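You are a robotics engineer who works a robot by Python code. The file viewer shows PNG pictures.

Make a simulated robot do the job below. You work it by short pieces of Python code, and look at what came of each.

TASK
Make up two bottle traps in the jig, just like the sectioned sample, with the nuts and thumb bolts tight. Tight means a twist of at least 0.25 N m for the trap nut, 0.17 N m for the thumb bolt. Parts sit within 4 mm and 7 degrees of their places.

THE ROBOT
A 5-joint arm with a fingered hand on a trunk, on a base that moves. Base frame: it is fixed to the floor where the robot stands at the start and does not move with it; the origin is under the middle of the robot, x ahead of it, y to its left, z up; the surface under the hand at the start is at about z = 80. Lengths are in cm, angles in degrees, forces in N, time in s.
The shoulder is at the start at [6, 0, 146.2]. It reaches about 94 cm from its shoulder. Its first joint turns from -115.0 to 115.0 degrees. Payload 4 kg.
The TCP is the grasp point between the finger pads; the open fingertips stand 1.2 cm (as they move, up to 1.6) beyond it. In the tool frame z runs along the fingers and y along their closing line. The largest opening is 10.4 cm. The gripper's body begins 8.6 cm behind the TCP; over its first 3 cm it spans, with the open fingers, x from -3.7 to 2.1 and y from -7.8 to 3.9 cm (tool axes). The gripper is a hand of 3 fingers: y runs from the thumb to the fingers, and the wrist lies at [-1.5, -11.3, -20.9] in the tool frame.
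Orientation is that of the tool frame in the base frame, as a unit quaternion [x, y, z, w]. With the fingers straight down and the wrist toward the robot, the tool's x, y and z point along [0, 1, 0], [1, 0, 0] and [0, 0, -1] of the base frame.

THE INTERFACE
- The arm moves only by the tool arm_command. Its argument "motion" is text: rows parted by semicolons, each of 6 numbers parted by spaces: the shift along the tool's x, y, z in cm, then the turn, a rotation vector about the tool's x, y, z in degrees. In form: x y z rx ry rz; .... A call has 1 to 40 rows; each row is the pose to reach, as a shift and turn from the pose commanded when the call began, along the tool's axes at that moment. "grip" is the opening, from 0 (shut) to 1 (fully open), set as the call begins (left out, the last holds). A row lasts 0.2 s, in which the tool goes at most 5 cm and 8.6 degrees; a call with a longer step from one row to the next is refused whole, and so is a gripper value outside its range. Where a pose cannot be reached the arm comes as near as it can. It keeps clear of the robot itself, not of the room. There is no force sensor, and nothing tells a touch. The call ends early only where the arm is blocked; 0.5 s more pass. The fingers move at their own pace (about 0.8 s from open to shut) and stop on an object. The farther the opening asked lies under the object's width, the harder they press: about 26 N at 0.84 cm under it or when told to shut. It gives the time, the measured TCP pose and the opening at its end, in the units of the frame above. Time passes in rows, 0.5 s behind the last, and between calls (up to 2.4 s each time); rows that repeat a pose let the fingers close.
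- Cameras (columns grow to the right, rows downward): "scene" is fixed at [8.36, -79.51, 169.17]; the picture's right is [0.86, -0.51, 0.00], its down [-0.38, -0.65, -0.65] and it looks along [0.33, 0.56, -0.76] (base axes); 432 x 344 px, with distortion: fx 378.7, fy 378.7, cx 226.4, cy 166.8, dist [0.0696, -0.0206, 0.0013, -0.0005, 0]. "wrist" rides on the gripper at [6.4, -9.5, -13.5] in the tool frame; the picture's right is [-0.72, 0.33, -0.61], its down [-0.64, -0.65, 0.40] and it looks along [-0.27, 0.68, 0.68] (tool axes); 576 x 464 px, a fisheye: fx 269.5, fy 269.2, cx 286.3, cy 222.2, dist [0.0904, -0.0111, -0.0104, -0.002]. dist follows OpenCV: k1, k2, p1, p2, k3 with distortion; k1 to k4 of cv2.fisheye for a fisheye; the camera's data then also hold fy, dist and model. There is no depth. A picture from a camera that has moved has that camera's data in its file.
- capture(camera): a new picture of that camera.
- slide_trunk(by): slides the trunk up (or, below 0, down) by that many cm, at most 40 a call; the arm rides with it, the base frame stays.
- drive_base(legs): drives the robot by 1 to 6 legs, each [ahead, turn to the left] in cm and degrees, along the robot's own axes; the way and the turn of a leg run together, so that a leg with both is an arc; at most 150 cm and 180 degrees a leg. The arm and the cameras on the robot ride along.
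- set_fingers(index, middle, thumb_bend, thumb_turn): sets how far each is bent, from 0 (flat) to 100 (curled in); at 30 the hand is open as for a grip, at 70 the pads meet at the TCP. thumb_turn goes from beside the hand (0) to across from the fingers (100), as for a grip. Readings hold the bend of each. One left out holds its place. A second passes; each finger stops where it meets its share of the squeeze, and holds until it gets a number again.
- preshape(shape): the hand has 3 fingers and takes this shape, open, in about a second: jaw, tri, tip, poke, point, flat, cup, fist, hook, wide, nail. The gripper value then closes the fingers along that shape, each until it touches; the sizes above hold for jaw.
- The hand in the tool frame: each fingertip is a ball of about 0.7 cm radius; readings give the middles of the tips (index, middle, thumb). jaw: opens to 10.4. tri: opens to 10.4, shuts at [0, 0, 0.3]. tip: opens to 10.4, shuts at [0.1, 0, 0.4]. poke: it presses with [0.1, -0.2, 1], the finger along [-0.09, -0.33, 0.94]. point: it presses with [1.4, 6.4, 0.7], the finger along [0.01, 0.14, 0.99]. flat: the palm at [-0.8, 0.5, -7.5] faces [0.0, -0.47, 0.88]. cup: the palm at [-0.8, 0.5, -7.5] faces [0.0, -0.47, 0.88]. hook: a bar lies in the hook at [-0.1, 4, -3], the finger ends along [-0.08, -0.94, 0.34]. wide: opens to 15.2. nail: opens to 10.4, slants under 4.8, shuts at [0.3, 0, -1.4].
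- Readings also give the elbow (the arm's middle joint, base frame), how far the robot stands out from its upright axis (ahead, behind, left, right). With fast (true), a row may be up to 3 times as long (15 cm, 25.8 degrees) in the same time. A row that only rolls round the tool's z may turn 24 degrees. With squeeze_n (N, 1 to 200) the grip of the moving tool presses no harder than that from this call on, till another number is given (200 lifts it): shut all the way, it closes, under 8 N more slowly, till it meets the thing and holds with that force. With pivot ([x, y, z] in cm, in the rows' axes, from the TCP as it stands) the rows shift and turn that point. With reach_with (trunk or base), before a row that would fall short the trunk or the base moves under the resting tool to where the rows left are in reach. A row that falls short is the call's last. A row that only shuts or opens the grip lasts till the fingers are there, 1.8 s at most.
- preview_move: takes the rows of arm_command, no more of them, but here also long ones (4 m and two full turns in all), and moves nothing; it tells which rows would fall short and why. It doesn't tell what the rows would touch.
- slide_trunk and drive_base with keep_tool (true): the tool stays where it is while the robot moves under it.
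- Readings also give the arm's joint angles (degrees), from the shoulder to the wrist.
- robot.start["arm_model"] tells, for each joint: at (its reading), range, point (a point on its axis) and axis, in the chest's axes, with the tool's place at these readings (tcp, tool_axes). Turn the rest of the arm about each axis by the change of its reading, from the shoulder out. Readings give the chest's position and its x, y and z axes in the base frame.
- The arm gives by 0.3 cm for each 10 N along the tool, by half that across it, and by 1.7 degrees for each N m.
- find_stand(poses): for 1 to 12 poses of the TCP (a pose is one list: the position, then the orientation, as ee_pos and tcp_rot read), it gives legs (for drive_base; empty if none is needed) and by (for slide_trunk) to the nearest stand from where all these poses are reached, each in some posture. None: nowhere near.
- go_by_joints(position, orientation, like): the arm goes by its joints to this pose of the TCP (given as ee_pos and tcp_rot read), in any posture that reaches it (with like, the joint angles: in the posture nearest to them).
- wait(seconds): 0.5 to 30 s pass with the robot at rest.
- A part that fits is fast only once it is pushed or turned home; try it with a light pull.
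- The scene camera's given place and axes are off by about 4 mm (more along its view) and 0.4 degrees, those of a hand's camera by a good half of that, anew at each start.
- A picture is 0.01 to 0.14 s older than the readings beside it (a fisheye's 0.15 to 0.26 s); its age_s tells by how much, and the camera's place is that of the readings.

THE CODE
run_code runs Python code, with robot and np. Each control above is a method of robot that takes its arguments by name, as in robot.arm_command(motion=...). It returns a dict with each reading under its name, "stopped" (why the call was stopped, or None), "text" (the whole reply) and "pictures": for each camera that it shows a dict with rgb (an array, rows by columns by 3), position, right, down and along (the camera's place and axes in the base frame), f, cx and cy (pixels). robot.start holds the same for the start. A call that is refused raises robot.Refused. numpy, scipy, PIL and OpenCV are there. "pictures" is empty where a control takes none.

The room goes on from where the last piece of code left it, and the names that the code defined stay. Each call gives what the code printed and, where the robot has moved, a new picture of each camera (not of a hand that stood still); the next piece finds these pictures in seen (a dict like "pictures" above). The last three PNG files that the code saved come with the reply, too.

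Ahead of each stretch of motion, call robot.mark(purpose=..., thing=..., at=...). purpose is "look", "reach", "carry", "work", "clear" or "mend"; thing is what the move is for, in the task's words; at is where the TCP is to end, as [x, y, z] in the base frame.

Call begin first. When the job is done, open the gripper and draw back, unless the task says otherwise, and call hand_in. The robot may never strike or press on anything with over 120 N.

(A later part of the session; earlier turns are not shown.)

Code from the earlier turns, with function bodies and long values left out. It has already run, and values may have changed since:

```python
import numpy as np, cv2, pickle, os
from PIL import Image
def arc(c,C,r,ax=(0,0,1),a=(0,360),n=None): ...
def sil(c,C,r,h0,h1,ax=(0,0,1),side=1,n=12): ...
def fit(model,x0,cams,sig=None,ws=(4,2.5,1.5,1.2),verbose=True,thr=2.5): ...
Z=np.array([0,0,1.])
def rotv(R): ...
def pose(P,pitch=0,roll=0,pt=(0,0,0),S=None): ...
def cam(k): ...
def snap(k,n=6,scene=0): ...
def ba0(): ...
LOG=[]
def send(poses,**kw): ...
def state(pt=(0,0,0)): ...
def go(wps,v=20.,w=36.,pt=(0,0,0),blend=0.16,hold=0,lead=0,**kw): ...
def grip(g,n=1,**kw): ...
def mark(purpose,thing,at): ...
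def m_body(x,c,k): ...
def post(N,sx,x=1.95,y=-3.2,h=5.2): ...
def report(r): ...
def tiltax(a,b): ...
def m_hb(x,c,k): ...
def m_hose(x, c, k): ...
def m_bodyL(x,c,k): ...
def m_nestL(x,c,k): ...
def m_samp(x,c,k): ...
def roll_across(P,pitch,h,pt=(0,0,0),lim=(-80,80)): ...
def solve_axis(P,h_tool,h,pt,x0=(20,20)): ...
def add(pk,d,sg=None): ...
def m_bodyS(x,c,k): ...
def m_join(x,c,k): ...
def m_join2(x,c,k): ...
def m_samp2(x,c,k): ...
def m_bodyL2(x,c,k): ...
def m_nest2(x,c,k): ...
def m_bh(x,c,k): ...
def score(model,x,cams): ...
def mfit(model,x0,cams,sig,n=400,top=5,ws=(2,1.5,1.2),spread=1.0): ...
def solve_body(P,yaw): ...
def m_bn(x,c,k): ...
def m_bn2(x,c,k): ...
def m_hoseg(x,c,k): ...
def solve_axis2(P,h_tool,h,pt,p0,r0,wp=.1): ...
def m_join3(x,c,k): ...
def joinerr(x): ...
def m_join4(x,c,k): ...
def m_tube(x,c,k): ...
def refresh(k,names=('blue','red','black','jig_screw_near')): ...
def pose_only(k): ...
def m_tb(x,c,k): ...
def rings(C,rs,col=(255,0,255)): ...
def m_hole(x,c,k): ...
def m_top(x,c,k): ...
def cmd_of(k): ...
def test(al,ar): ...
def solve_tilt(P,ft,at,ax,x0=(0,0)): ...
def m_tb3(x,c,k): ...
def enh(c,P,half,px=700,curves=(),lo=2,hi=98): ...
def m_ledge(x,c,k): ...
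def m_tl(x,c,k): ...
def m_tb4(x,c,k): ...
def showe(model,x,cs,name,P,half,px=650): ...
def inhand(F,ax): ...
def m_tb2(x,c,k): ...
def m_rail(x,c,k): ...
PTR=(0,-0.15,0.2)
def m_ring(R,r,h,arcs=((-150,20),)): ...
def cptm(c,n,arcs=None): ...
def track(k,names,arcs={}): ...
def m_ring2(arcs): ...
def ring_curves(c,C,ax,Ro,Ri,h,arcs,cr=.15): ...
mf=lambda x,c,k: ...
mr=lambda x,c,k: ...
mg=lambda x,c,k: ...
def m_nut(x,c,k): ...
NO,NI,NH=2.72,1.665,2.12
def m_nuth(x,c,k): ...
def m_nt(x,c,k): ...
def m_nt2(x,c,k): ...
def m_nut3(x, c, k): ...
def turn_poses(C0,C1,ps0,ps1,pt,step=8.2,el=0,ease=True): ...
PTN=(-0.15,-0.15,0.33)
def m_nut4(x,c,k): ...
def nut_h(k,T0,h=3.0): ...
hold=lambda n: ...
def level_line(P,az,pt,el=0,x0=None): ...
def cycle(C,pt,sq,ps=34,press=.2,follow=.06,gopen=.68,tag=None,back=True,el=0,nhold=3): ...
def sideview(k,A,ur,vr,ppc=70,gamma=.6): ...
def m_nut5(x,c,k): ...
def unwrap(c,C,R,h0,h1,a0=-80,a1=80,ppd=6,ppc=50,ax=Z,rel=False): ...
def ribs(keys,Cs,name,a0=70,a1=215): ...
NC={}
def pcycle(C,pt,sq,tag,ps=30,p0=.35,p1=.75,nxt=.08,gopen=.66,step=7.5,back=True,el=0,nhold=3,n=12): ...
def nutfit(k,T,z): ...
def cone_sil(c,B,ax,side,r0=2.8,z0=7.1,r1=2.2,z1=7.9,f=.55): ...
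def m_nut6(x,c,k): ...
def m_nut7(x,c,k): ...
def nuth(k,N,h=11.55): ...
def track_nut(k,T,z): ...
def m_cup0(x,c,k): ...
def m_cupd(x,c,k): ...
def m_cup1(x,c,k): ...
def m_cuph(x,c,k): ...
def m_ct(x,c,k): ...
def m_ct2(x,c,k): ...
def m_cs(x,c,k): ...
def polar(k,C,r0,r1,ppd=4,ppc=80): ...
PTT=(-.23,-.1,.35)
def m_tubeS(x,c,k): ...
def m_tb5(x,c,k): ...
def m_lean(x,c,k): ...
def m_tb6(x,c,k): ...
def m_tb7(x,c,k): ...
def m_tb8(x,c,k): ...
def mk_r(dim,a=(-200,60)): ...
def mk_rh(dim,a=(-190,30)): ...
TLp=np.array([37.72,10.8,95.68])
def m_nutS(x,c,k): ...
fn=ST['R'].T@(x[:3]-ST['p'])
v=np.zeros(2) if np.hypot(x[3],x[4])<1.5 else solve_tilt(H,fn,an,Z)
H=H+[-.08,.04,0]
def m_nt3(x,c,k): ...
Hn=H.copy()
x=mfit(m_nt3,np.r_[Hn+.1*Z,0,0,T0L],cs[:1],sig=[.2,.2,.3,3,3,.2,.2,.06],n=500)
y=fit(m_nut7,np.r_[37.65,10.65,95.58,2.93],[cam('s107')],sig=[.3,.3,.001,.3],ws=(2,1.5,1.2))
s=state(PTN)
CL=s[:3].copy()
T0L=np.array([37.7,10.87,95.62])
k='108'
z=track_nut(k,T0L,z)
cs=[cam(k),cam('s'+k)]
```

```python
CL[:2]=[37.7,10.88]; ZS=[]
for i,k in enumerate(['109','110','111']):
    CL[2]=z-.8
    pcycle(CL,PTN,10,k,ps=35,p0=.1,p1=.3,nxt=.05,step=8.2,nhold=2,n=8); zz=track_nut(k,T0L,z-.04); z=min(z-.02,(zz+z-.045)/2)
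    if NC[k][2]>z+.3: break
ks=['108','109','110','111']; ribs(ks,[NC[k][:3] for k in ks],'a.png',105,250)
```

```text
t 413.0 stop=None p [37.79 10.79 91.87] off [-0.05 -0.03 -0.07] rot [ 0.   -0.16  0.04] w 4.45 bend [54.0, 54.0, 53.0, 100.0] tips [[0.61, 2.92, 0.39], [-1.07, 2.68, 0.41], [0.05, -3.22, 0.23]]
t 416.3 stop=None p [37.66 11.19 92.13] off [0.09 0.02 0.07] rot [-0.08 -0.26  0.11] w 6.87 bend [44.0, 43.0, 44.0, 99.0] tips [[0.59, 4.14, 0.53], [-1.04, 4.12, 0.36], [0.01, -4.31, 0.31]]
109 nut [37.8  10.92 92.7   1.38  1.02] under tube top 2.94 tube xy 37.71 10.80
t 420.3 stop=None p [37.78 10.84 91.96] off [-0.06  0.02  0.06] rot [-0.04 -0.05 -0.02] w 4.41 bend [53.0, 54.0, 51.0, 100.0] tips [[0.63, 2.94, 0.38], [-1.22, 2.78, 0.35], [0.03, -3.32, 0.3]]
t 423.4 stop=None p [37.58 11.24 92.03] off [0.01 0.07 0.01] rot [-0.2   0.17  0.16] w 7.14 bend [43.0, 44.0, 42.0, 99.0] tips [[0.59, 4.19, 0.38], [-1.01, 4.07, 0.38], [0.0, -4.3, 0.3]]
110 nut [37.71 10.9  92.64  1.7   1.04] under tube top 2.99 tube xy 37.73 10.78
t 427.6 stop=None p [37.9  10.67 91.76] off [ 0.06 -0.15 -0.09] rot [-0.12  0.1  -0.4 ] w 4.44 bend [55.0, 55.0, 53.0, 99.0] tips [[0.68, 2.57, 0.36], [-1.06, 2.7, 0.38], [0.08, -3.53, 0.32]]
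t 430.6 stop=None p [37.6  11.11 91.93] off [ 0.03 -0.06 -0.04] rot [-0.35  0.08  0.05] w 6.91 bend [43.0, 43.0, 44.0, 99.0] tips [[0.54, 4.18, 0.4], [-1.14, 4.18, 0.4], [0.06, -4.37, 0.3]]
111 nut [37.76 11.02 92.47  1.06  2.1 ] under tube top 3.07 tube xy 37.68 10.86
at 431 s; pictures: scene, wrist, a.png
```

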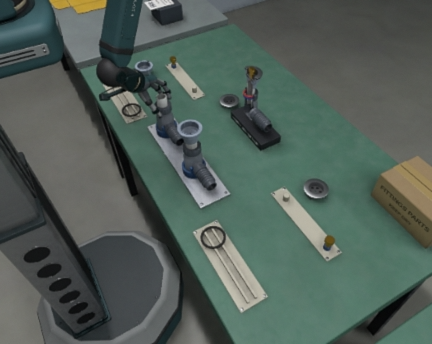

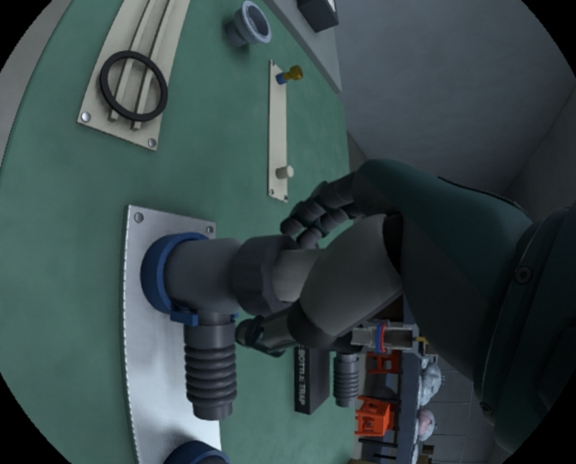

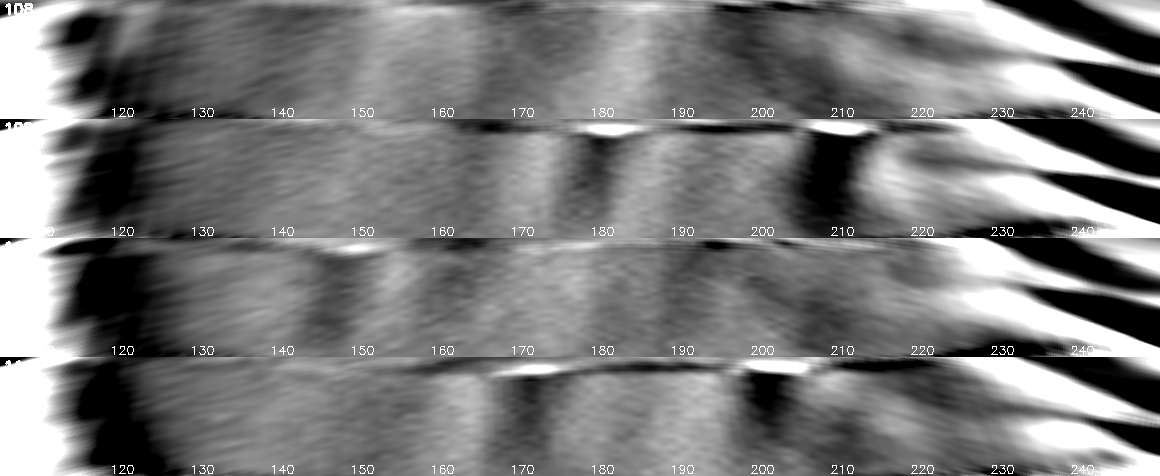

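```python
ks=['112','113','114','115','116']
for k in ks:
    CL[2]=z-.8
    pcycle(CL,PTN,10,k,ps=35,p0=.1,p1=.3,nxt=.05,step=8.2,nhold=3,n=8); zz=track_nut(k,T0L,z-.04); z=min(z-.02,(zz+z-.045)/2)
    if NC[k][2]>z+.3: break
ribs(ks,[NC[k][:3] for k in ks],'a.png',105,250)
```

```text
t 435.1 stop=None p [37.84 10.83 91.78] off [ 0.    0.01 -0.01] rot [-0.28  0.23 -0.1 ] w 4.55 bend [54.0, 56.0, 51.0, 100.0] tips [[0.63, 2.67, 0.38], [-1.24, 2.6, 0.24], [0.01, -3.45, 0.26]]
t 438.1 stop=None p [37.73 11.27 91.82] off [ 0.16  0.1  -0.09] rot [-0.09 -0.01 -0.17] w 6.86 bend [43.0, 44.0, 44.0, 99.0] tips [[0.51, 4.24, 0.41], [-1.13, 4.06, 0.4], [-0.02, -4.28, 0.23]]
112 nut [37.71 10.88 92.37  0.35  2.49] under tube top 3.12 tube xy 37.68 10.85
t 442.5 stop=None p [37.72 10.77 91.61] off [-0.12 -0.05 -0.12] rot [ 0.07  0.17 -0.11] w 4.42 bend [54.0, 55.0, 51.0, 100.0] tips [[0.59, 2.78, 0.43], [-1.07, 2.56, 0.38], [0.03, -3.35, 0.21]]
t 445.5 stop=None p [37.51 11.15 91.65] off [-0.06 -0.02 -0.2 ] rot [-0.11 -0.   -0.09] w 7.01 bend [44.0, 44.0, 42.0, 99.0] tips [[0.62, 4.06, 0.36], [-1.05, 4.11, 0.45], [0.04, -4.3, 0.2]]
113 nut [37.67 10.85 92.4   1.45  1.83] under tube top 3.12 tube xy 37.67 10.84
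t 450.4 stop=None p [37.85 10.85 91.6 ] off [ 0.01  0.03 -0.11] rot [-0.16  0.01 -0.01] w 4.53 bend [54.0, 55.0, 53.0, 100.0] tips [[0.65, 2.86, 0.43], [-1.17, 2.7, 0.29], [0.06, -3.32, 0.32]]
t 453.5 stop=None p [37.57 11.23 91.83] off [-0.    0.06  0.01] rot [-0.08 -0.25 -0.03] w 6.83 bend [44.0, 44.0, 43.0, 99.0] tips [[0.61, 4.22, 0.4], [-1.17, 4.14, 0.39], [0.03, -4.29, 0.33]]
114 nut [37.78 10.94 92.44  2.07  1.18] under tube top 3.16 tube xy 37.67 10.80
t 457.7 stop=None p [37.72 10.66 91.54] off [-0.12 -0.16 -0.13] rot [-0.31  0.03 -0.  ] w 4.54 bend [54.0, 54.0, 53.0, 100.0] tips [[0.57, 2.82, 0.36], [-1.07, 2.86, 0.41], [-0.04, -3.38, 0.29]]
t 460.8 stop=None p [37.62 11.18 91.77] off [ 0.05  0.01 -0.02] rot [ 0.03 -0.29  0.04] w 6.90 bend [43.0, 44.0, 44.0, 99.0] tips [[0.57, 4.19, 0.4], [-1.01, 4.09, 0.44], [0.0, -4.3, 0.33]]
115 nut [37.82 10.88 92.33  1.36  2.15] under tube top 3.22 tube xy 37.68 10.85
t 465.3 stop=None p [37.97 10.75 91.65] off [ 0.13 -0.07  0.03] rot [-0.15  0.01 -0.01] w 4.44 bend [54.0, 55.0, 52.0, 100.0] tips [[0.61, 2.66, 0.42], [-1.2, 2.65, 0.45], [0.08, -3.36, 0.38]]
t 468.4 stop=None p [37.53 11.18 91.63] off [-0.04  0.01 -0.11] rot [-0.16  0.13 -0.18] w 6.96 bend [43.0, 44.0, 44.0, 99.0] tips [[0.6, 4.22, 0.4], [-1.05, 4.12, 0.42], [-0.05, -4.17, 0.26]]
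116 nut [37.79 10.9  92.35  1.99  0.97] under tube top 3.25 tube xy 37.66 10.85
at 468 s; pictures: scene, wrist, a.png
```

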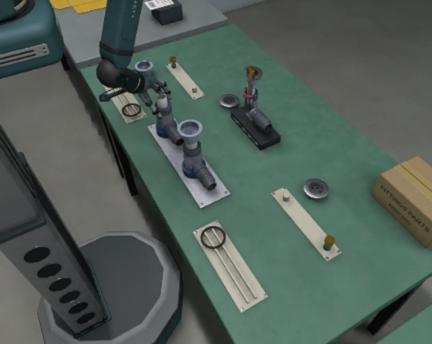

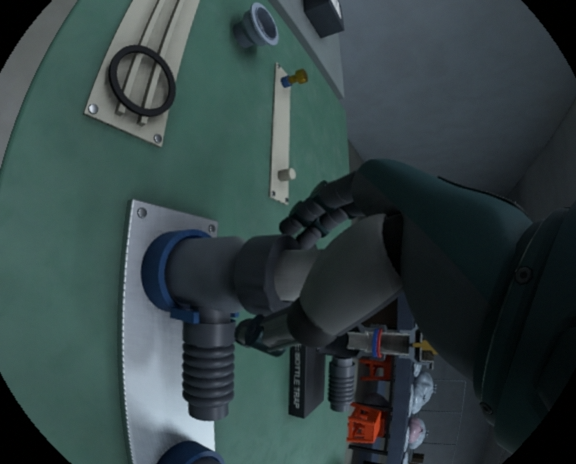

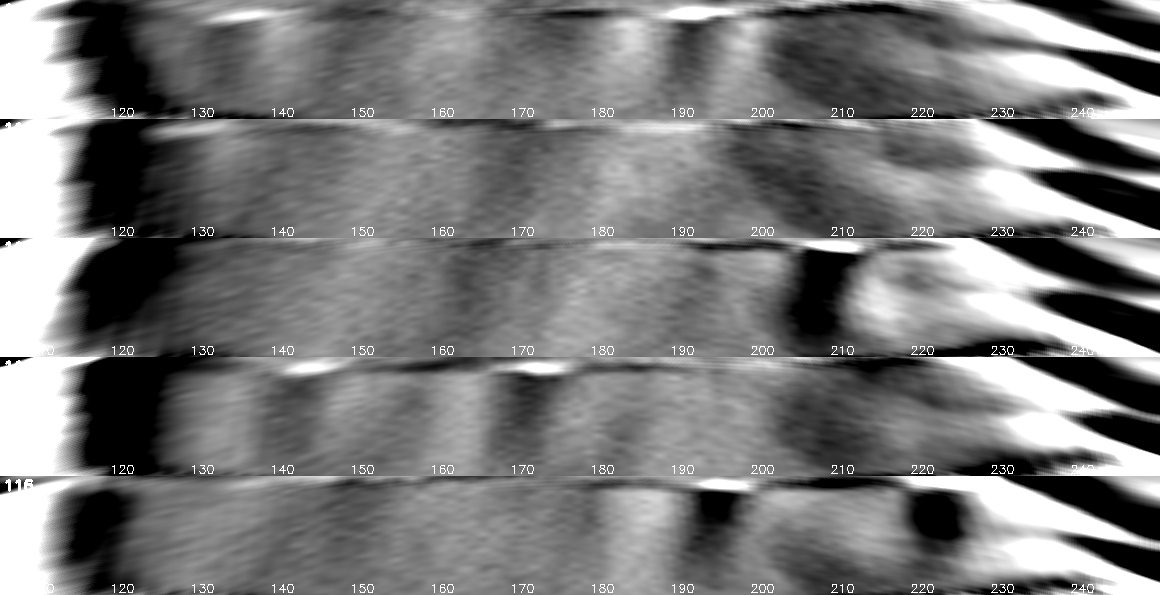

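```python
ks=[]
for k in ['117','118','119','120','121','122']:
    CL[2]=z-.8; ks.append(k)
    pcycle(CL,PTN,10,k,ps=35,p0=.1,p1=.3,nxt=.05,step=8.2,nhold=3,n=8); zz=track_nut(k,T0L,z-.04); z=min(z-.02,(zz+z-.045)/2)
    cmd,st=LOG[-2]
    if NC[k][2]>z+.3 or rotv(st['R']@cmd['R'].T)[2]>.4: break
ribs(ks,[NC[k][:3] for k in ks],'a.png',105,250)
```

```text
t 472.9 stop=None p [37.84 10.78 91.63] off [ 0.   -0.04  0.05] rot [-0.06 -0.03 -0.27] w 4.53 bend [54.0, 55.0, 51.0, 100.0] tips [[0.58, 2.81, 0.4], [-1.15, 2.88, 0.31], [0.0, -3.42, 0.36]]
t 476.0 stop=None p [37.59 11.11 91.58] off [ 0.02 -0.06 -0.12] rot [-0.01 -0.04 -0.03] w 6.92 bend [44.0, 44.0, 43.0, 99.0] tips [[0.6, 4.12, 0.48], [-1.08, 4.22, 0.41], [-0.12, -4.29, 0.29]]
117 nut [37.64 10.88 92.15  1.26  1.5 ] under tube top 3.36 tube xy 37.70 10.87
t 480.6 stop=None p [37.69 10.81 91.42] off [-0.15 -0.01 -0.09] rot [-0.01  0.28 -0.18] w 4.60 bend [53.0, 54.0, 52.0, 100.0] tips [[0.57, 2.89, 0.38], [-1.15, 2.81, 0.28], [0.01, -3.28, 0.31]]
t 483.8 stop=None p [37.39 11.19 91.55] off [-0.18  0.02 -0.08] rot [-0.28 -0.07  0.03] w 6.94 bend [43.0, 44.0, 43.0, 99.0] tips [[0.64, 4.13, 0.35], [-1.15, 4.03, 0.41], [0.08, -4.2, 0.3]]
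118 nut [37.73 10.78 92.23  1.45  1.45] under tube top 3.38 tube xy 37.74 10.86
t 488.5 stop=None p [37.76 10.81 91.43] off [-0.08 -0.01 -0.04] rot [-0.01 -0.19  0.03] w 4.51 bend [53.0, 54.0, 53.0, 100.0] tips [[0.54, 2.95, 0.46], [-1.16, 2.87, 0.3], [0.18, -3.32, 0.31]]
t 491.5 stop=None p [37.56 11.16 91.57] off [-0.01 -0.01 -0.01] rot [-0.08  0.1  -0.04] w 6.98 bend [43.0, 44.0, 44.0, 99.0] tips [[0.6, 4.21, 0.45], [-1.11, 4.1, 0.43], [-0.06, -4.29, 0.28]]
119 nut [37.77 10.97 92.13  1.38  2.19] under tube top 3.41 tube xy 37.62 10.83
t 495.8 stop=None p [37.82 10.7  91.44] off [-0.02 -0.12  0.01] rot [-0.2   0.12 -0.07] w 4.41 bend [54.0, 54.0, 53.0, 100.0] tips [[0.59, 2.85, 0.4], [-1.04, 2.86, 0.41], [0.0, -3.4, 0.22]]
t 498.8 stop=None p [37.43 11.17 91.52] off [-0.14 -0.   -0.03] rot [-0.25  0.28 -0.1 ] w 6.79 bend [44.0, 44.0, 44.0, 99.0] tips [[0.67, 4.15, 0.36], [-1.01, 4.03, 0.39], [-0.01, -4.22, 0.34]]
120 nut [37.83 10.91 92.15  0.69  2.63] under tube top 3.46 tube xy 37.69 10.86
t 503.0 stop=None p [37.74 10.77 91.31] off [-0.1  -0.05 -0.07] rot [ 0.05  0.16 -0.05] w 4.53 bend [53.0, 54.0, 51.0, 100.0] tips [[0.65, 2.91, 0.37], [-1.14, 2.71, 0.23], [-0.05, -3.35, 0.31]]
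t 506.0 stop=None p [37.62 11.11 91.34] off [ 0.05 -0.06 -0.16] rot [-0.11 -0.01 -0.03] w 6.99 bend [44.0, 44.0, 43.0, 99.0] tips [[0.63, 4.18, 0.28], [-1.09, 4.08, 0.38], [-0.07, -4.26, 0.28]]
121 nut [37.68 10.79 91.98  0.77  2.27] under tube top 3.51 tube xy 37.71 10.85
t 510.6 stop=None p [37.74 10.77 91.28] off [-0.1  -0.05 -0.05] rot [ 0.05  0.16 -0.06] w 4.51 bend [53.0, 54.0, 53.0, 100.0] tips [[0.57, 2.94, 0.38], [-1.09, 2.8, 0.38], [-0.07, -3.34, 0.37]]
t 513.9 stop=None p [37.64 11.27 91.37] off [ 0.07  0.1  -0.08] rot [-0.1  -0.25  0.07] w 6.85 bend [44.0, 43.0, 44.0, 99.0] tips [[0.64, 4.1, 0.41], [-1.18, 4.18, 0.38], [0.03, -4.3, 0.33]]
122 nut [37.79 10.89 92.09  1.9   1.27] under tube top 3.59 tube xy 37.67 10.87
at 514 s; pictures: scene, wrist, a.png
```

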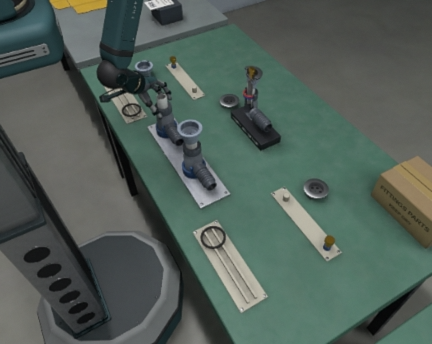

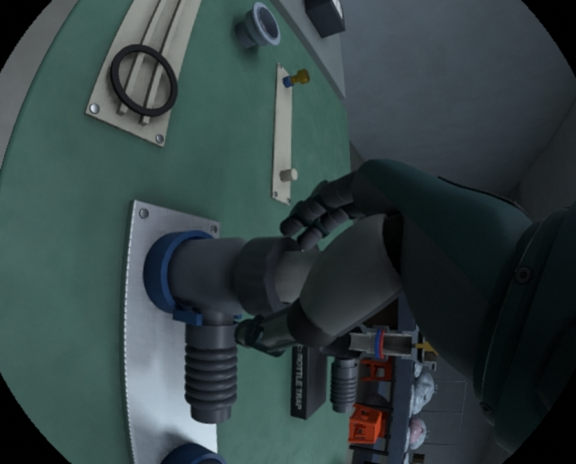

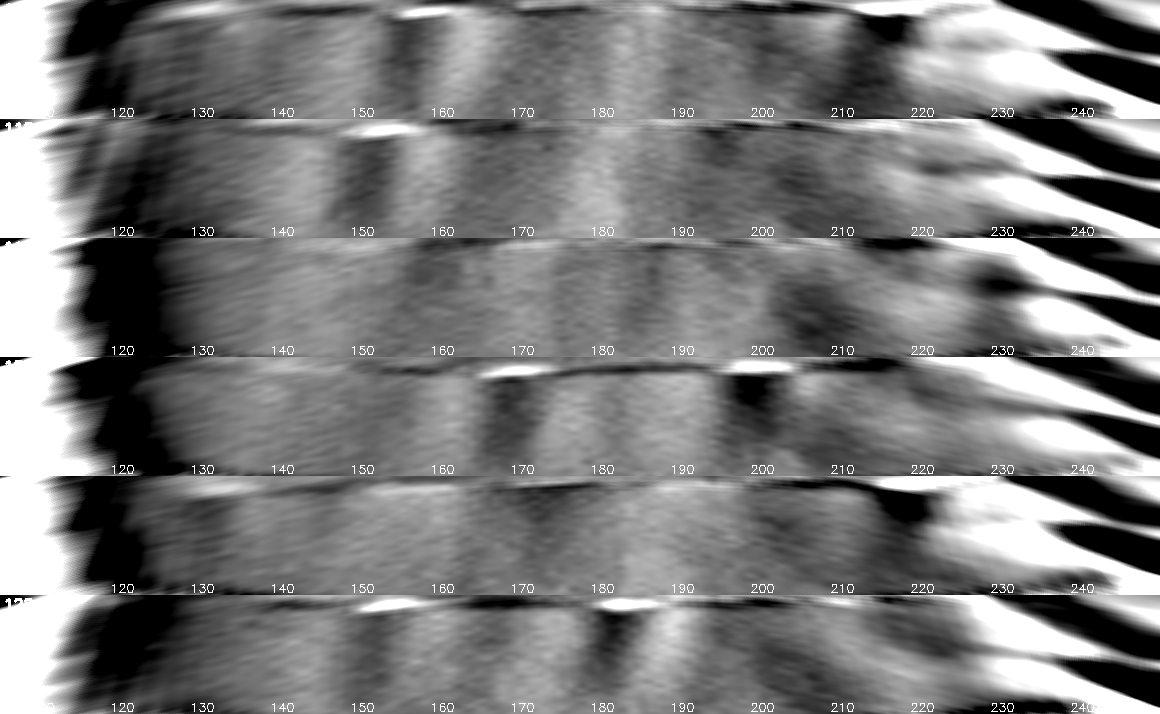

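```python
k='123'; CL[2]=z-.75
pcycle(CL,PTN,15,k,ps=35,p0=.1,p1=.25,nxt=.03,step=8.2,nhold=3,n=10); zz=track_nut(k,T0L,z-.04); z=min(z-.02,(zz+z-.045)/2)
ks=['121','122','123']; ribs(ks,[NC[k][:3] for k in ks],'a.png',105,250)
```

```text
t 518.1 stop=None p [37.75 10.81 91.38] off [-0.09 -0.01  0.01] rot [-0.13  0.06 -0.27] w 4.39 bend [53.0, 54.0, 54.0, 100.0] tips [[0.57, 2.9, 0.44], [-1.08, 2.81, 0.46], [0.11, -3.29, 0.32]]
t 521.1 stop=None p [37.64 11.12 91.42] off [ 0.07 -0.05 -0.04] rot [-0.22  0.03 -0.07] w 6.91 bend [44.0, 44.0, 43.0, 99.0] tips [[0.55, 4.08, 0.42], [-1.17, 4.23, 0.4], [0.0, -4.15, 0.33]]
123 nut [37.8  11.   91.84  0.51  2.78] under tube top 3.59 tube xy 37.66 10.85
at 521 s; pictures: scene, wrist, a.png
```

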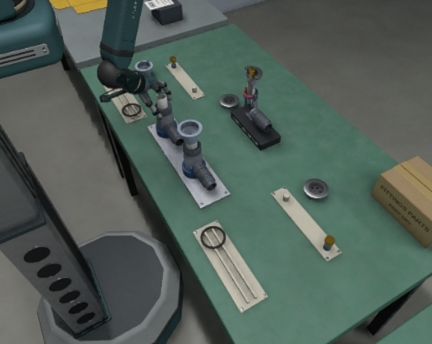

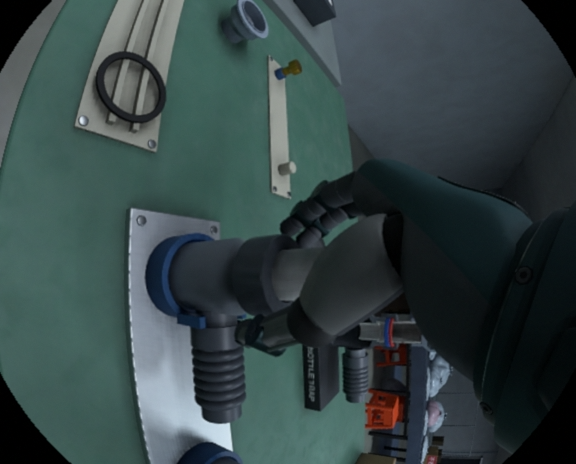

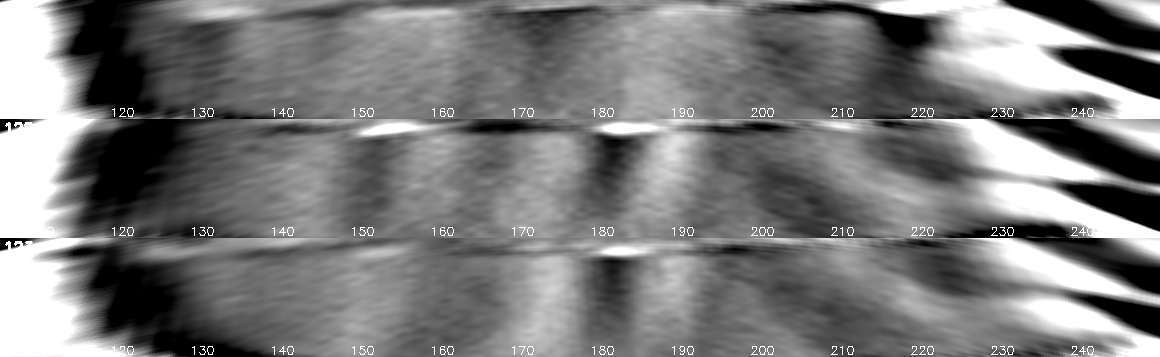

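```python
k='124'; CL[2]=91.27
pcycle(CL,PTN,15,k,ps=35,p0=.1,p1=.2,nxt=.0,step=7,nhold=3,n=10); zz=track_nut(k,T0L,z-.02)
ks=['122','123','124']; ribs(ks,[NC[k][:3] for k in ks],'a.png',105,250)
```

```text
t 525.7 stop=None p [37.74 10.92 91.42] off [-0.1   0.1  -0.01] rot [-0.38  0.23  0.32] w 4.39 bend [53.0, 53.0, 54.0, 100.0] tips [[0.76, 2.82, 0.38], [-1.13, 2.92, 0.46], [-0.07, -3.2, 0.38]]
t 528.8 stop=None p [37.68 11.02 91.54] off [ 0.11 -0.15  0.04] rot [-0.12 -0.22  0.27] w 6.93 bend [44.0, 43.0, 43.0, 99.0] tips [[0.59, 4.19, 0.44], [-1.12, 4.13, 0.39], [-0.01, -4.26, 0.39]]
124 nut [37.83 10.73 92.03  1.65  1.42] under tube top 3.67 tube xy 37.65 10.87
at 529 s; pictures: scene, wrist, a.png
```

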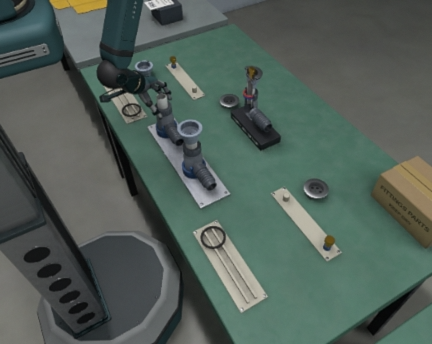

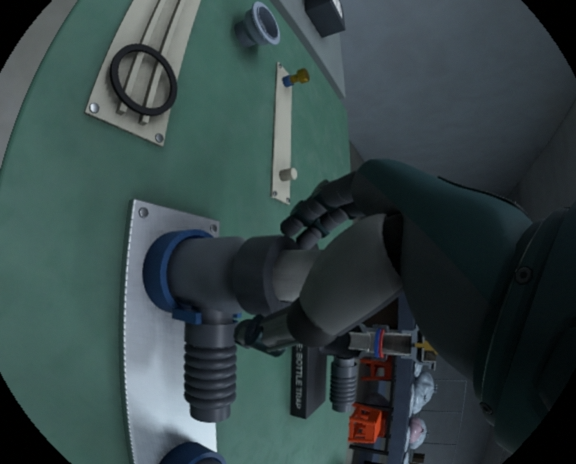

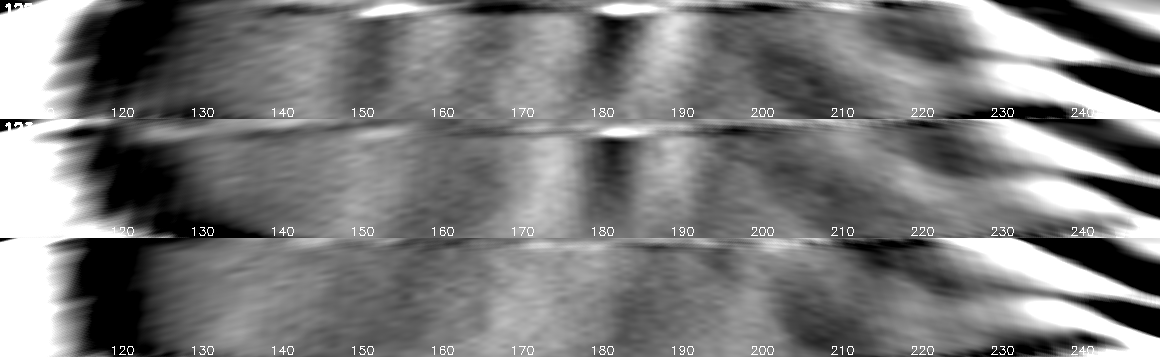

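```python
C=CL.copy(); v0=state(PTN)[3:]
r=send(hold(3)+[pose(C-.08*Z,*v0,PTN)]+turn_poses(C-.1*Z,C-.18*Z,35,-10,PTN,step=6),grip=0,squeeze_n=20)
snap('125e',10,scene=10)
ks=['123e','124e','125e']
def nutc(k):
    return fit(m_nut5,np.r_[37.72,10.88,92.0,1,1,T0L,0,0],[cam(k)],sig=[.15,.15,.08,1,1,.1,.1,.08,.15,.15],ws=(3,2,1.5,1.2),verbose=False)[:3]
ribs(ks,[nutc(k) for k in ks],'a.png',40,185)
print([np.degrees(np.arctan2(*(cam(k)['position']-C)[1::-1])) for k in ks])
```

```text
t 532.8 stop=None p [37.84 11.27 91.51] off [0.   0.26 0.07] rot [-0.17 -0.13  0.87] w 4.21 bend [55.0, 52.0, 58.0, 100.0] tips [[0.71, 2.71, 0.42], [-1.11, 3.1, 0.38], [-0.32, -3.28, 0.34]]
[np.float64(165.75361128853697), np.float64(164.84100286321407), np.float64(157.93266734326346)]
at 533 s; pictures: scene, wrist, a.png
```

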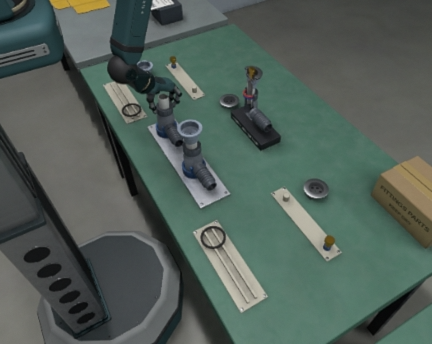

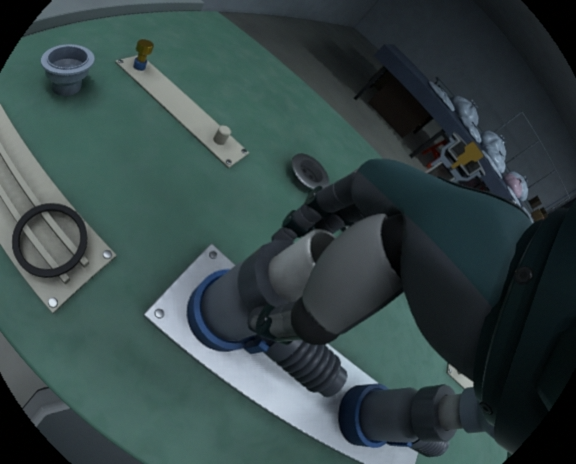

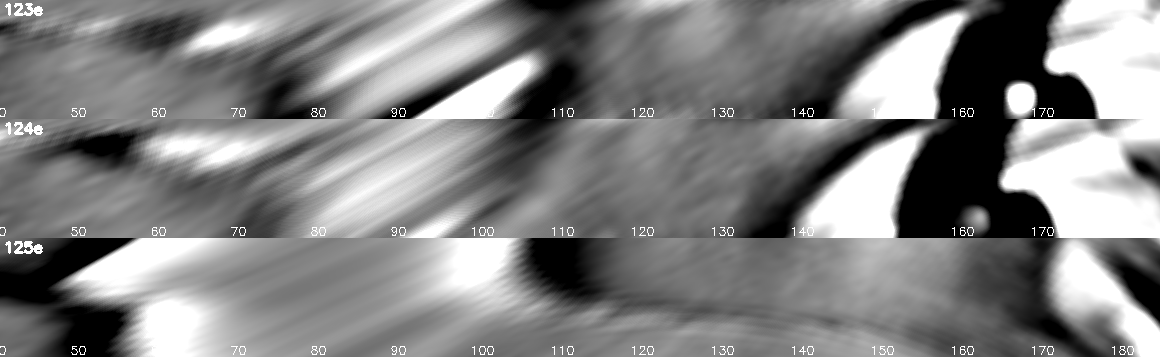

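```python
mark('work','dip tube',[37.7,10.87,94.7])
TP=np.array([37.68,10.87,94.3])
go([(TP,0,0,6)],pt=PTT,lead=2,grip=.6)
snap('126',8,scene=12)
grip(0,n=7,squeeze_n=3)
snap('127',8,scene=12)
go([(TP+.5*Z,0,0,1.5)],pt=PTT)
snap('128',8,scene=12)
for k in ('s126','s127','s128'): y=fit(m_nut7,np.r_[37.67,10.85,95.58,3.7],[cam(k)],sig=[.3,.3,.001,.4],ws=(2,1.5,1.2))
Image.fromarray(np.vstack([np.hstack([enh(cam(p+k),TLp-2*Z,5,500)[1] for k in ('126','127','128')]) for p in ('','s')])).save('a.png')
```

```text
t 535.3 stop=None p [37.7  10.98 94.73] off [-0.01 -0.14  0.08] rot [-0.02  0.16 -0.22] w 6.23 bend [46.0, 46.0, 47.0, 100.0] tips [[0.58, 3.92, 0.38], [-1.09, 3.85, 0.39], [-0.12, -4.02, 0.28]]
t 538.3 stop=None p [37.57 11.06 94.63] off [-0.14 -0.06 -0.02] rot [ 0.04  0.25 -0.22] w 1.60 bend [67.0, 62.0, 63.0, 100.0] tips [[0.62, 1.02, 0.39], [-1.15, 1.78, 0.39], [0.12, -1.79, 0.26]]
t 539.5 stop=None p [37.83 11.07 95.11] off [ 0.12 -0.05 -0.04] rot [ 0.04  0.25 -0.25] w 1.60 bend [68.0, 61.0, 63.0, 100.0] tips [[0.62, 1.02, 0.39], [-1.15, 1.78, 0.39], [0.05, -1.78, 0.22]]
fit [37.843, 10.789, 95.58, 3.597] sd [0.08, 0.08, 0.0, 0.13] med px [[0.36, 1.11, 0.68]]
fit [37.982, 10.773, 95.58, 4.154] sd [0.06, 0.06, 0.0, 0.08] med px [[0.17, 0.11, 0.23]]
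fit [38.003, 11.017, 95.58, 4.361] sd [0.06, 0.07, 0.0, 0.09] med px [[0.29, 0.26, 0.27]]
at 539 s; pictures: scene, wrist, a.png
```

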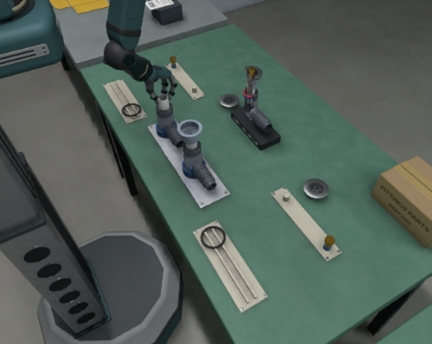

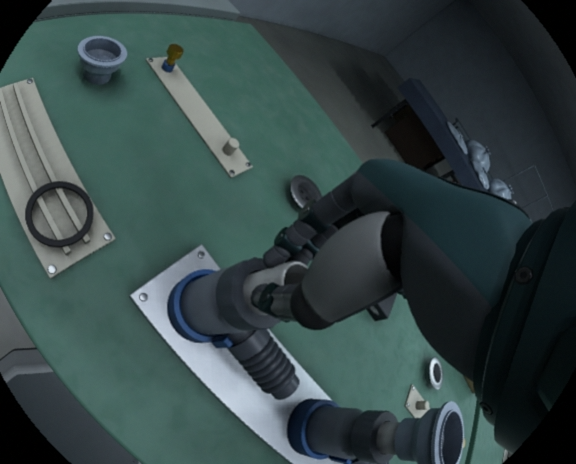

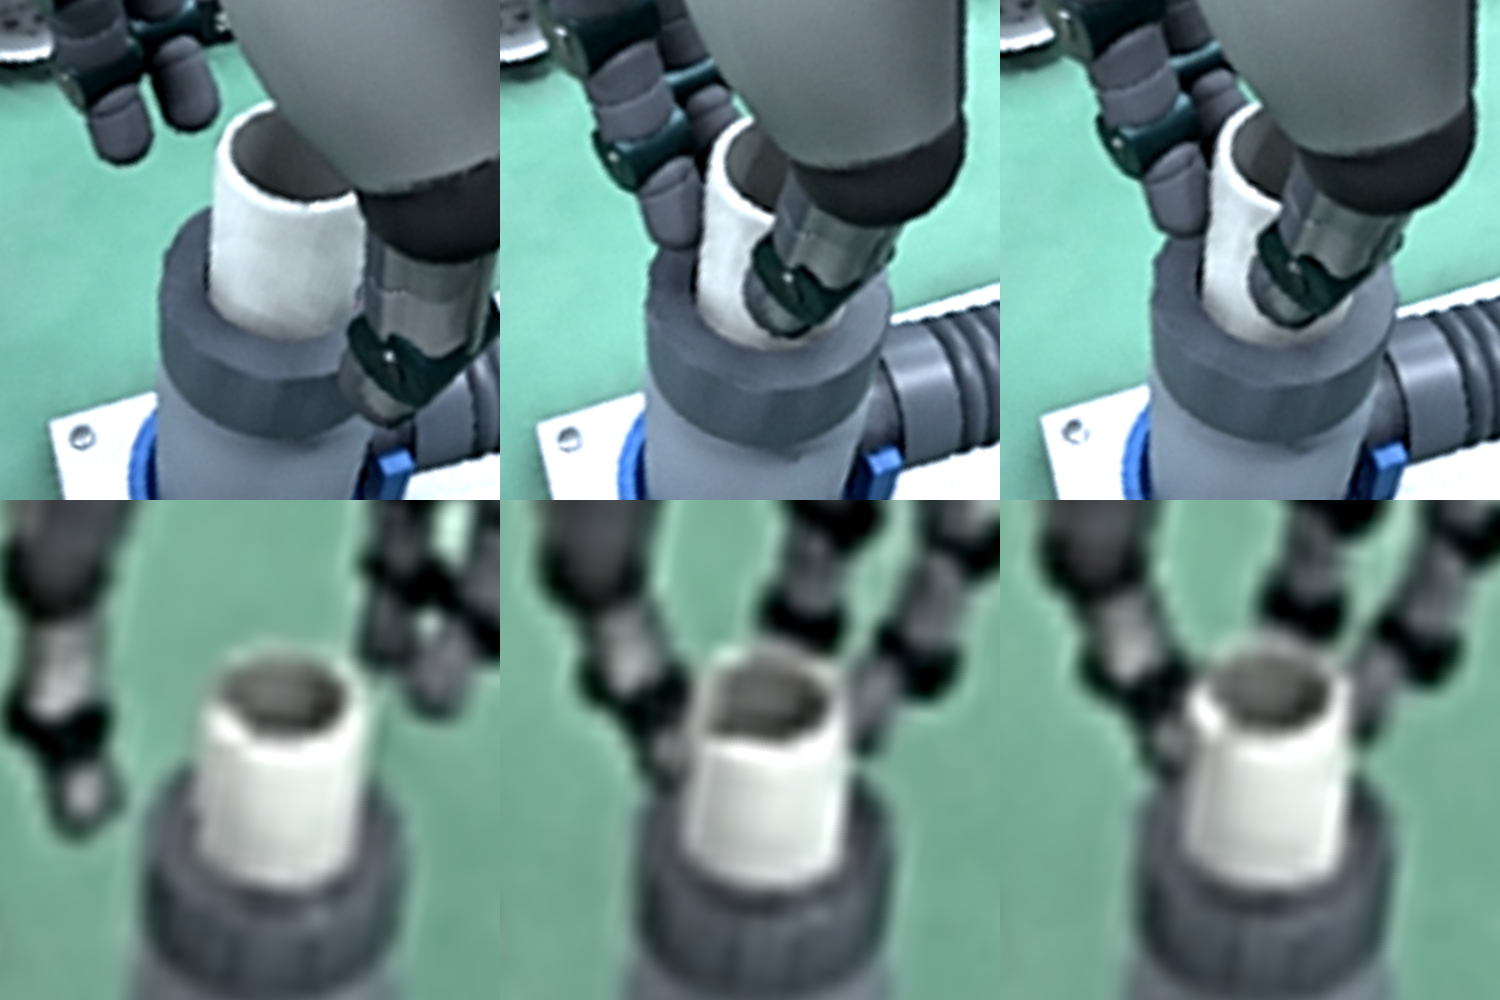

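```python
def m_trap(x,c,k):
    # nut top C, axis; tube top h above it with own offset; nest N
    C=np.array(x[:3]); ax=tiltax(x[3],x[4]); T=C+x[5]*ax+[x[6],x[7],0]; N=np.array([x[8],x[9],81.1]); at_=(T-C)/np.linalg.norm(T-C)
    if c['model']=='radial':
        o=np.array([x[10],x[11],0])
        return [arc(c,T+o,1.25,ax),arc(c,C+o,1.66,ax,(-65,65)),arc(c,C+o-(NH-.05)*ax,NO,ax,(-45,45)),sil(c,C+o,NO,-1.8,-.3,ax,1,5),sil(c,C+o,NO,-1.8,-.3,ax,-1,5),arc(c,N+o,3.56,a=(-100,-40)),arc(c,N+o+2.5*Z,3.56,a=(-120,-50))]
    return [arc(c,T,1.32,ax,(-140,-50)),sil(c,C,1.6,.6,x[5]-.5,at_,-1,8),arc(c,C,NO-.1,ax,(-120,0)),sil(c,C,NO,-NH+.3,-.3,ax,side=-1,n=6),arc(c,C-(NH-.05)*ax,NO,ax,(-80,20)),arc(c,C,1.63,ax,(-80,-10)),arc(c,N,3.56,a=(-70,40)),arc(c,N+2.5*Z,3.56,a=(-100,40))]
ims=[]
for k in ('126','127','128'):
    cs=[cam(k),cam('s'+k)]
    x=mfit(m_trap,[37.8,10.3,92,1,-3,3.7,0,0,37.6,10.85,0,-.1],cs,sig=[.3,.3,.2,2,2,.25,.1,.1,.15,.15,.12,.12],n=1200)
    ims.append(np.vstack([enh(c,[37.7,10.6,89],9,600,curves=m_trap(x,c,0))[1] for c in cs]))
Image.fromarray(np.hstack(ims)).save('a.png')
```

```text
fit [37.848, 9.99, 92.228, 2.731, -3.978, 3.631, -0.018, -0.032, 37.552, 10.774, 0.096, -0.152] sd [0.05, 0.01, 0.08, 0.76, 0.57, 0.06, 0.06, 0.05, 0.02, 0.02, 0.04, 0.09] med px [[0.08, 0.11, 0.45, 0.13, 0.13, 0.51, 0.09, 0.1], [0.15, 0.23, 0.17, 0.06, 0.26, 0.27, 0.39]]
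fit [37.775, 10.28, 92.059, 0.339, -4.575, 3.703, -0.002, -0.083, 37.668, 11.058, 0.002, -0.175] sd [0.05, 0.01, 0.08, 0.83, 0.56, 0.06, 0.06, 0.05, 0.02, 0.02, 0.05, 0.09] med px [[0.07, 0.1, 0.49, 0.1, 0.1, 0.4, 0.1, 0.14], [0.46, 0.23, 0.19, 0.14, 0.41, 0.16, 0.72]]
fit [37.794, 10.154, 92.125, 0.671, -4.54, 3.903, 0.023, -0.093, 37.699, 10.906, 0.023, -0.131] sd [0.05, 0.02, 0.08, 0.8, 0.58, 0.06, 0.06, 0.05, 0.02, 0.02, 0.04, 0.09] med px [[0.07, 0.12, 0.6, 0.09, 0.1, 0.5, 0.08, 0.14], [0.28, 0.18, 0.26, 0.29, 0.26, 0.08, 0.44]]
at 539 s; pictures: a.png
```

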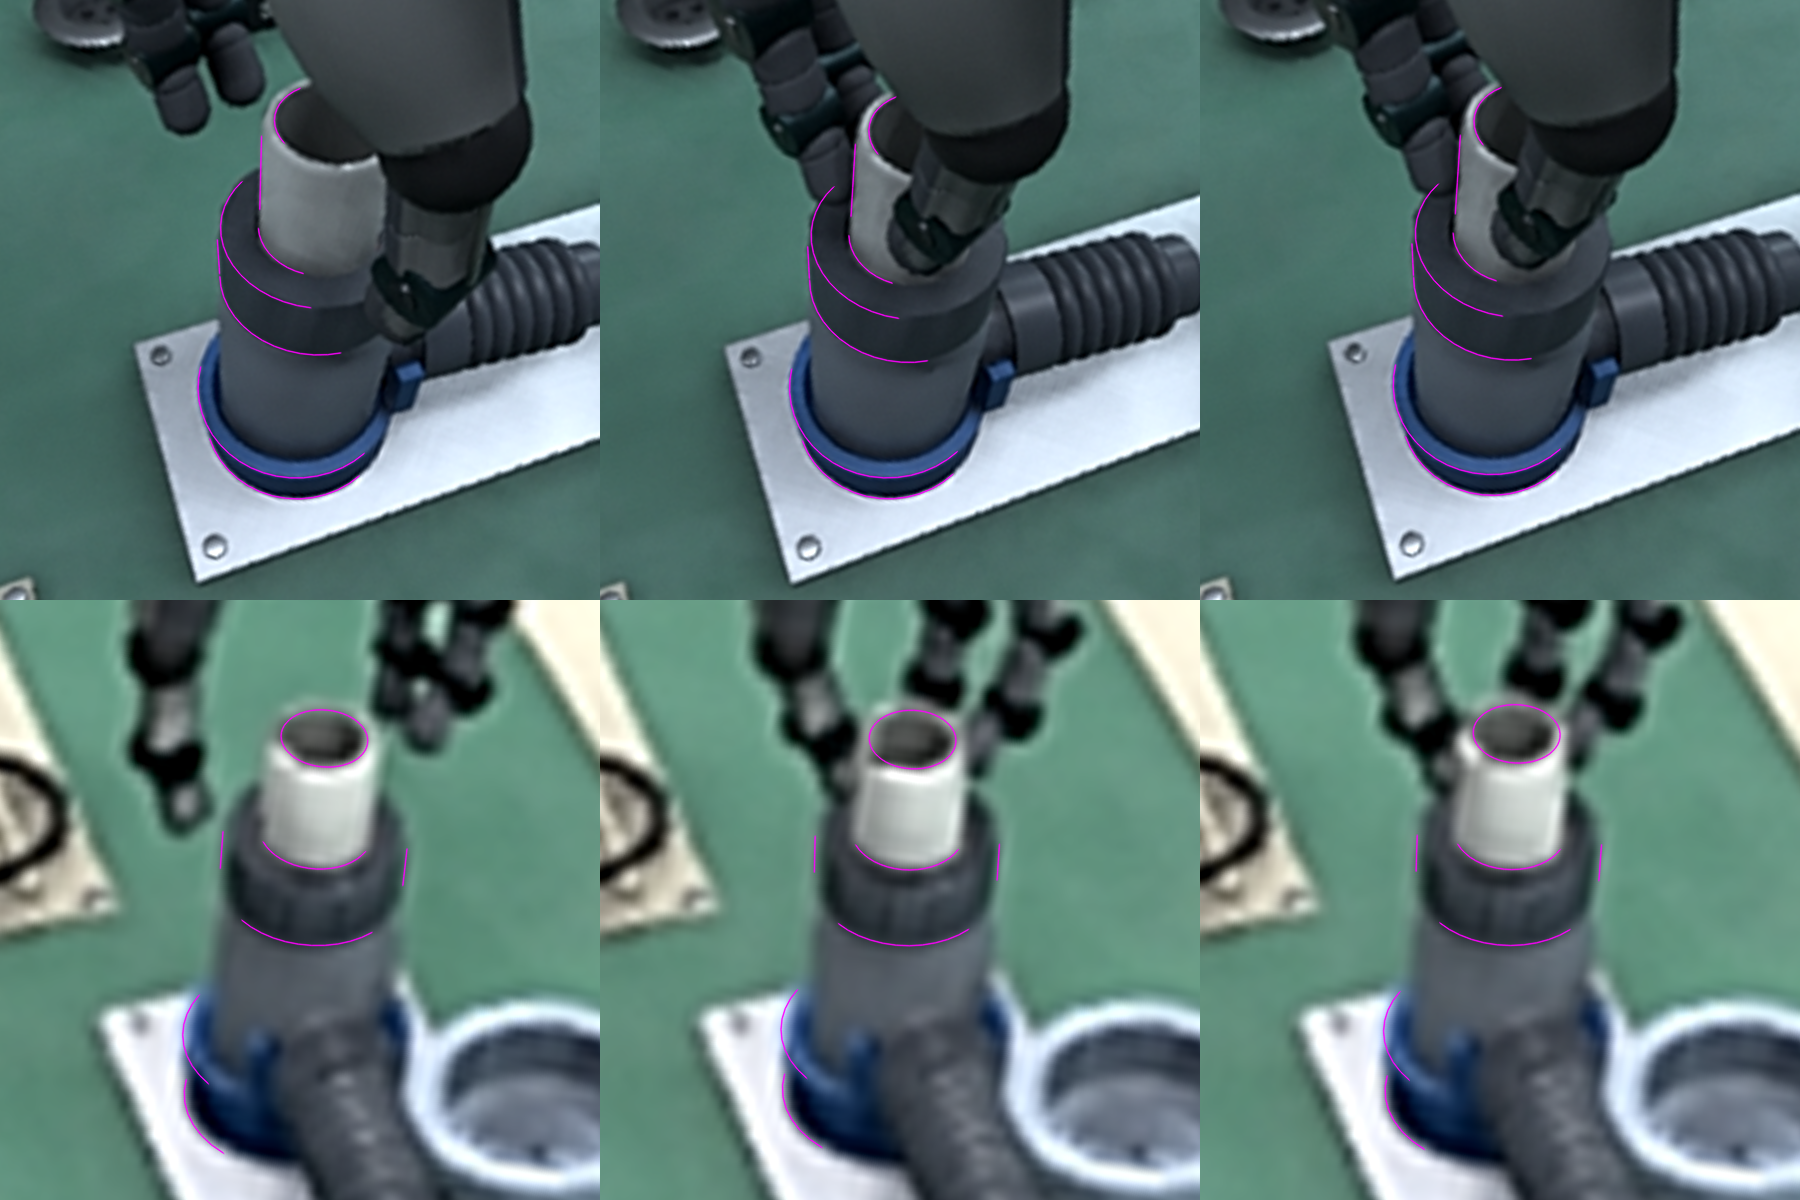

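```python
mark('mend','trap body',[37.7,10.87,91.3])
N0=np.array([37.76,10.2,91.25])
go([(TP+[0,-.3,0],0,0,3),(N0+1.2*Z,0,0,6),(N0,0,0,5)],pt=PTN,lead=1,grip=.66)
grip(0,n=2,squeeze_n=10)
go([((37.68,10.88,91.05),0,0,1.5),((37.68,10.88,90.8),0,0,1.5)],pt=PTN)
snap('129',8,scene=10)
mark('clear','trap nut',[37.7,10.87,98])
go([((37.68,10.88,91.3),0,0,3),((37.68,10.88,97.6),0,0,14)],pt=PTN,lead=2,grip=.72)
k='130'; snap(k,10,scene=12); cs=[cam(k),cam('s'+k)]
x=mfit(m_trap,[37.7,10.8,92,0,0,3.67,0,0,37.6,10.85,0,-.1],cs,sig=[.3,.3,.15,2,2,.2,.1,.1,.15,.15,.12,.12],n=1200)
showe(m_trap,x,cs,'a.png',[37.7,10.6,89],9,700)
```

```text
t 542.3 stop=None p [37.7  10.31 91.61] off [-0.16 -0.07  0.03] rot [-0.36  0.28  0.17] w 6.81 bend [44.0, 43.0, 44.0, 99.0] tips [[0.57, 4.15, 0.41], [-1.04, 4.21, 0.36], [-0.03, -4.33, 0.23]]
t 543.8 stop=None p [37.72 10.32 91.59] off [-0.14 -0.06  0.01] rot [-0.2   0.3   0.17] w 4.61 bend [53.0, 54.0, 52.0, 100.0] tips [[0.55, 3.0, 0.42], [-1.08, 2.74, 0.39], [0.02, -3.29, 0.35]]
t 545.3 stop=None p [37.81 10.98 91.35] off [ 0.03 -0.09  0.22] rot [-0.02  0.16 -0.34] w 4.51 bend [53.0, 55.0, 52.0, 100.0] tips [[0.46, 2.92, 0.4], [-1.05, 2.7, 0.36], [0.02, -3.29, 0.35]]
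t 548.3 stop=None p [37.84 11.12 97.89] off [ 0.06  0.05 -0.04] rot [-0.12  0.23 -0.18] w 7.37 bend [42.0, 41.0, 42.0, 99.0] tips [[0.56, 4.47, 0.37], [-1.18, 4.47, 0.38], [0.02, -4.46, 0.3]]
fit [37.603, 10.864, 92.034, 1.127, 0.415, 3.579, -0.008, -0.016, 37.571, 10.86, 0.072, -0.137] sd [0.04, 0.01, 0.08, 0.76, 0.59, 0.06, 0.06, 0.05, 0.02, 0.02, 0.04, 0.09] med px [[0.07, 0.12, 0.1, 0.03, 0.12, 0.34, 0.07, 0.21], [0.13, 0.16, 0.26, 0.15, 0.24, 0.29, 0.48]]
at 548 s; pictures: scene, wrist, a.png
```

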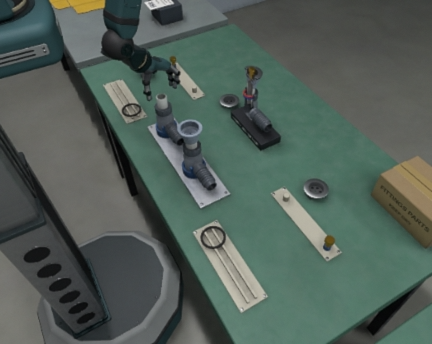

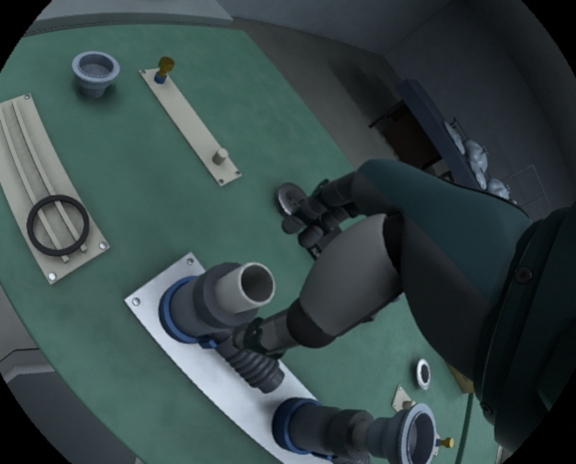

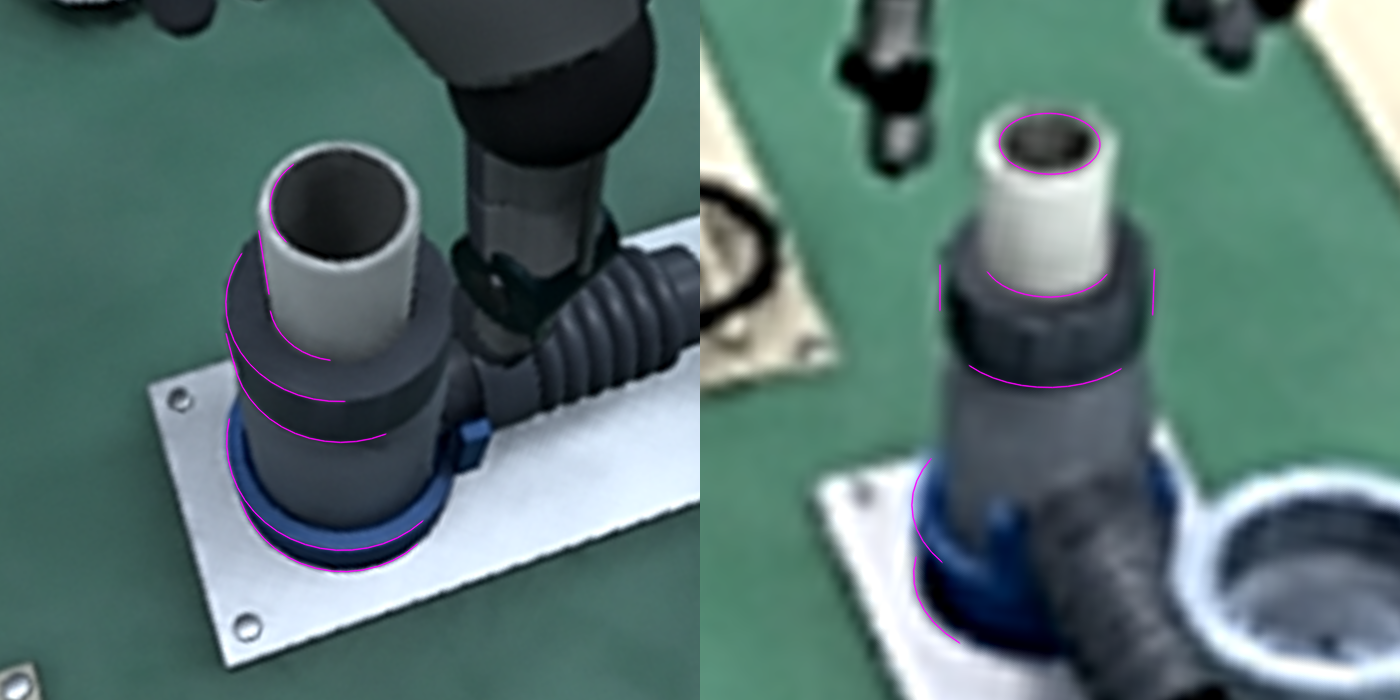

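```python
BLACK=(3.41,2.74,.45); PK=np.array([31.15,-32.88,81.3])
robot.preshape(shape='tip')
v=level_line(PK,-42,PTR); print(v)
mark('reach','black gasket',PK)
go([((36.5,2,101.3),0,0),((34.5,-15,101.3),*v*.5),((31.6,-30,90),*v),(PK+2.4*Z,*v,14)],pt=PTR,v=23,grip=.84)
c=snap('131',10,scene=10); cs=[cam('131')]
x=mfit(mk_r(BLACK,(-220,20)),PK,cs[:1],sig=[.3,.3,.03],n=200)
showe(mk_r(BLACK,(-220,20)),x,cs,'a.png',PK,6,800)
```

```text
[ -0.86 -14.2 ]
t 552.7 stop=None p [ 31.29 -33.    83.78] off [ 0.01 -0.04 -0.12] rot [0.13 0.19 0.02] w 8.50 bend [36.0, 93.0, 37.0, 98.0] tips [[0.06, 5.13, 0.38], [-0.92, -0.33, -4.74], [0.04, -5.03, 0.26]]
fit [31.15, -33.032, 81.327] sd [0.01, 0.03, 0.03] med px [[0.22, 0.34]]
at 553 s; pictures: scene, wrist, a.png
```

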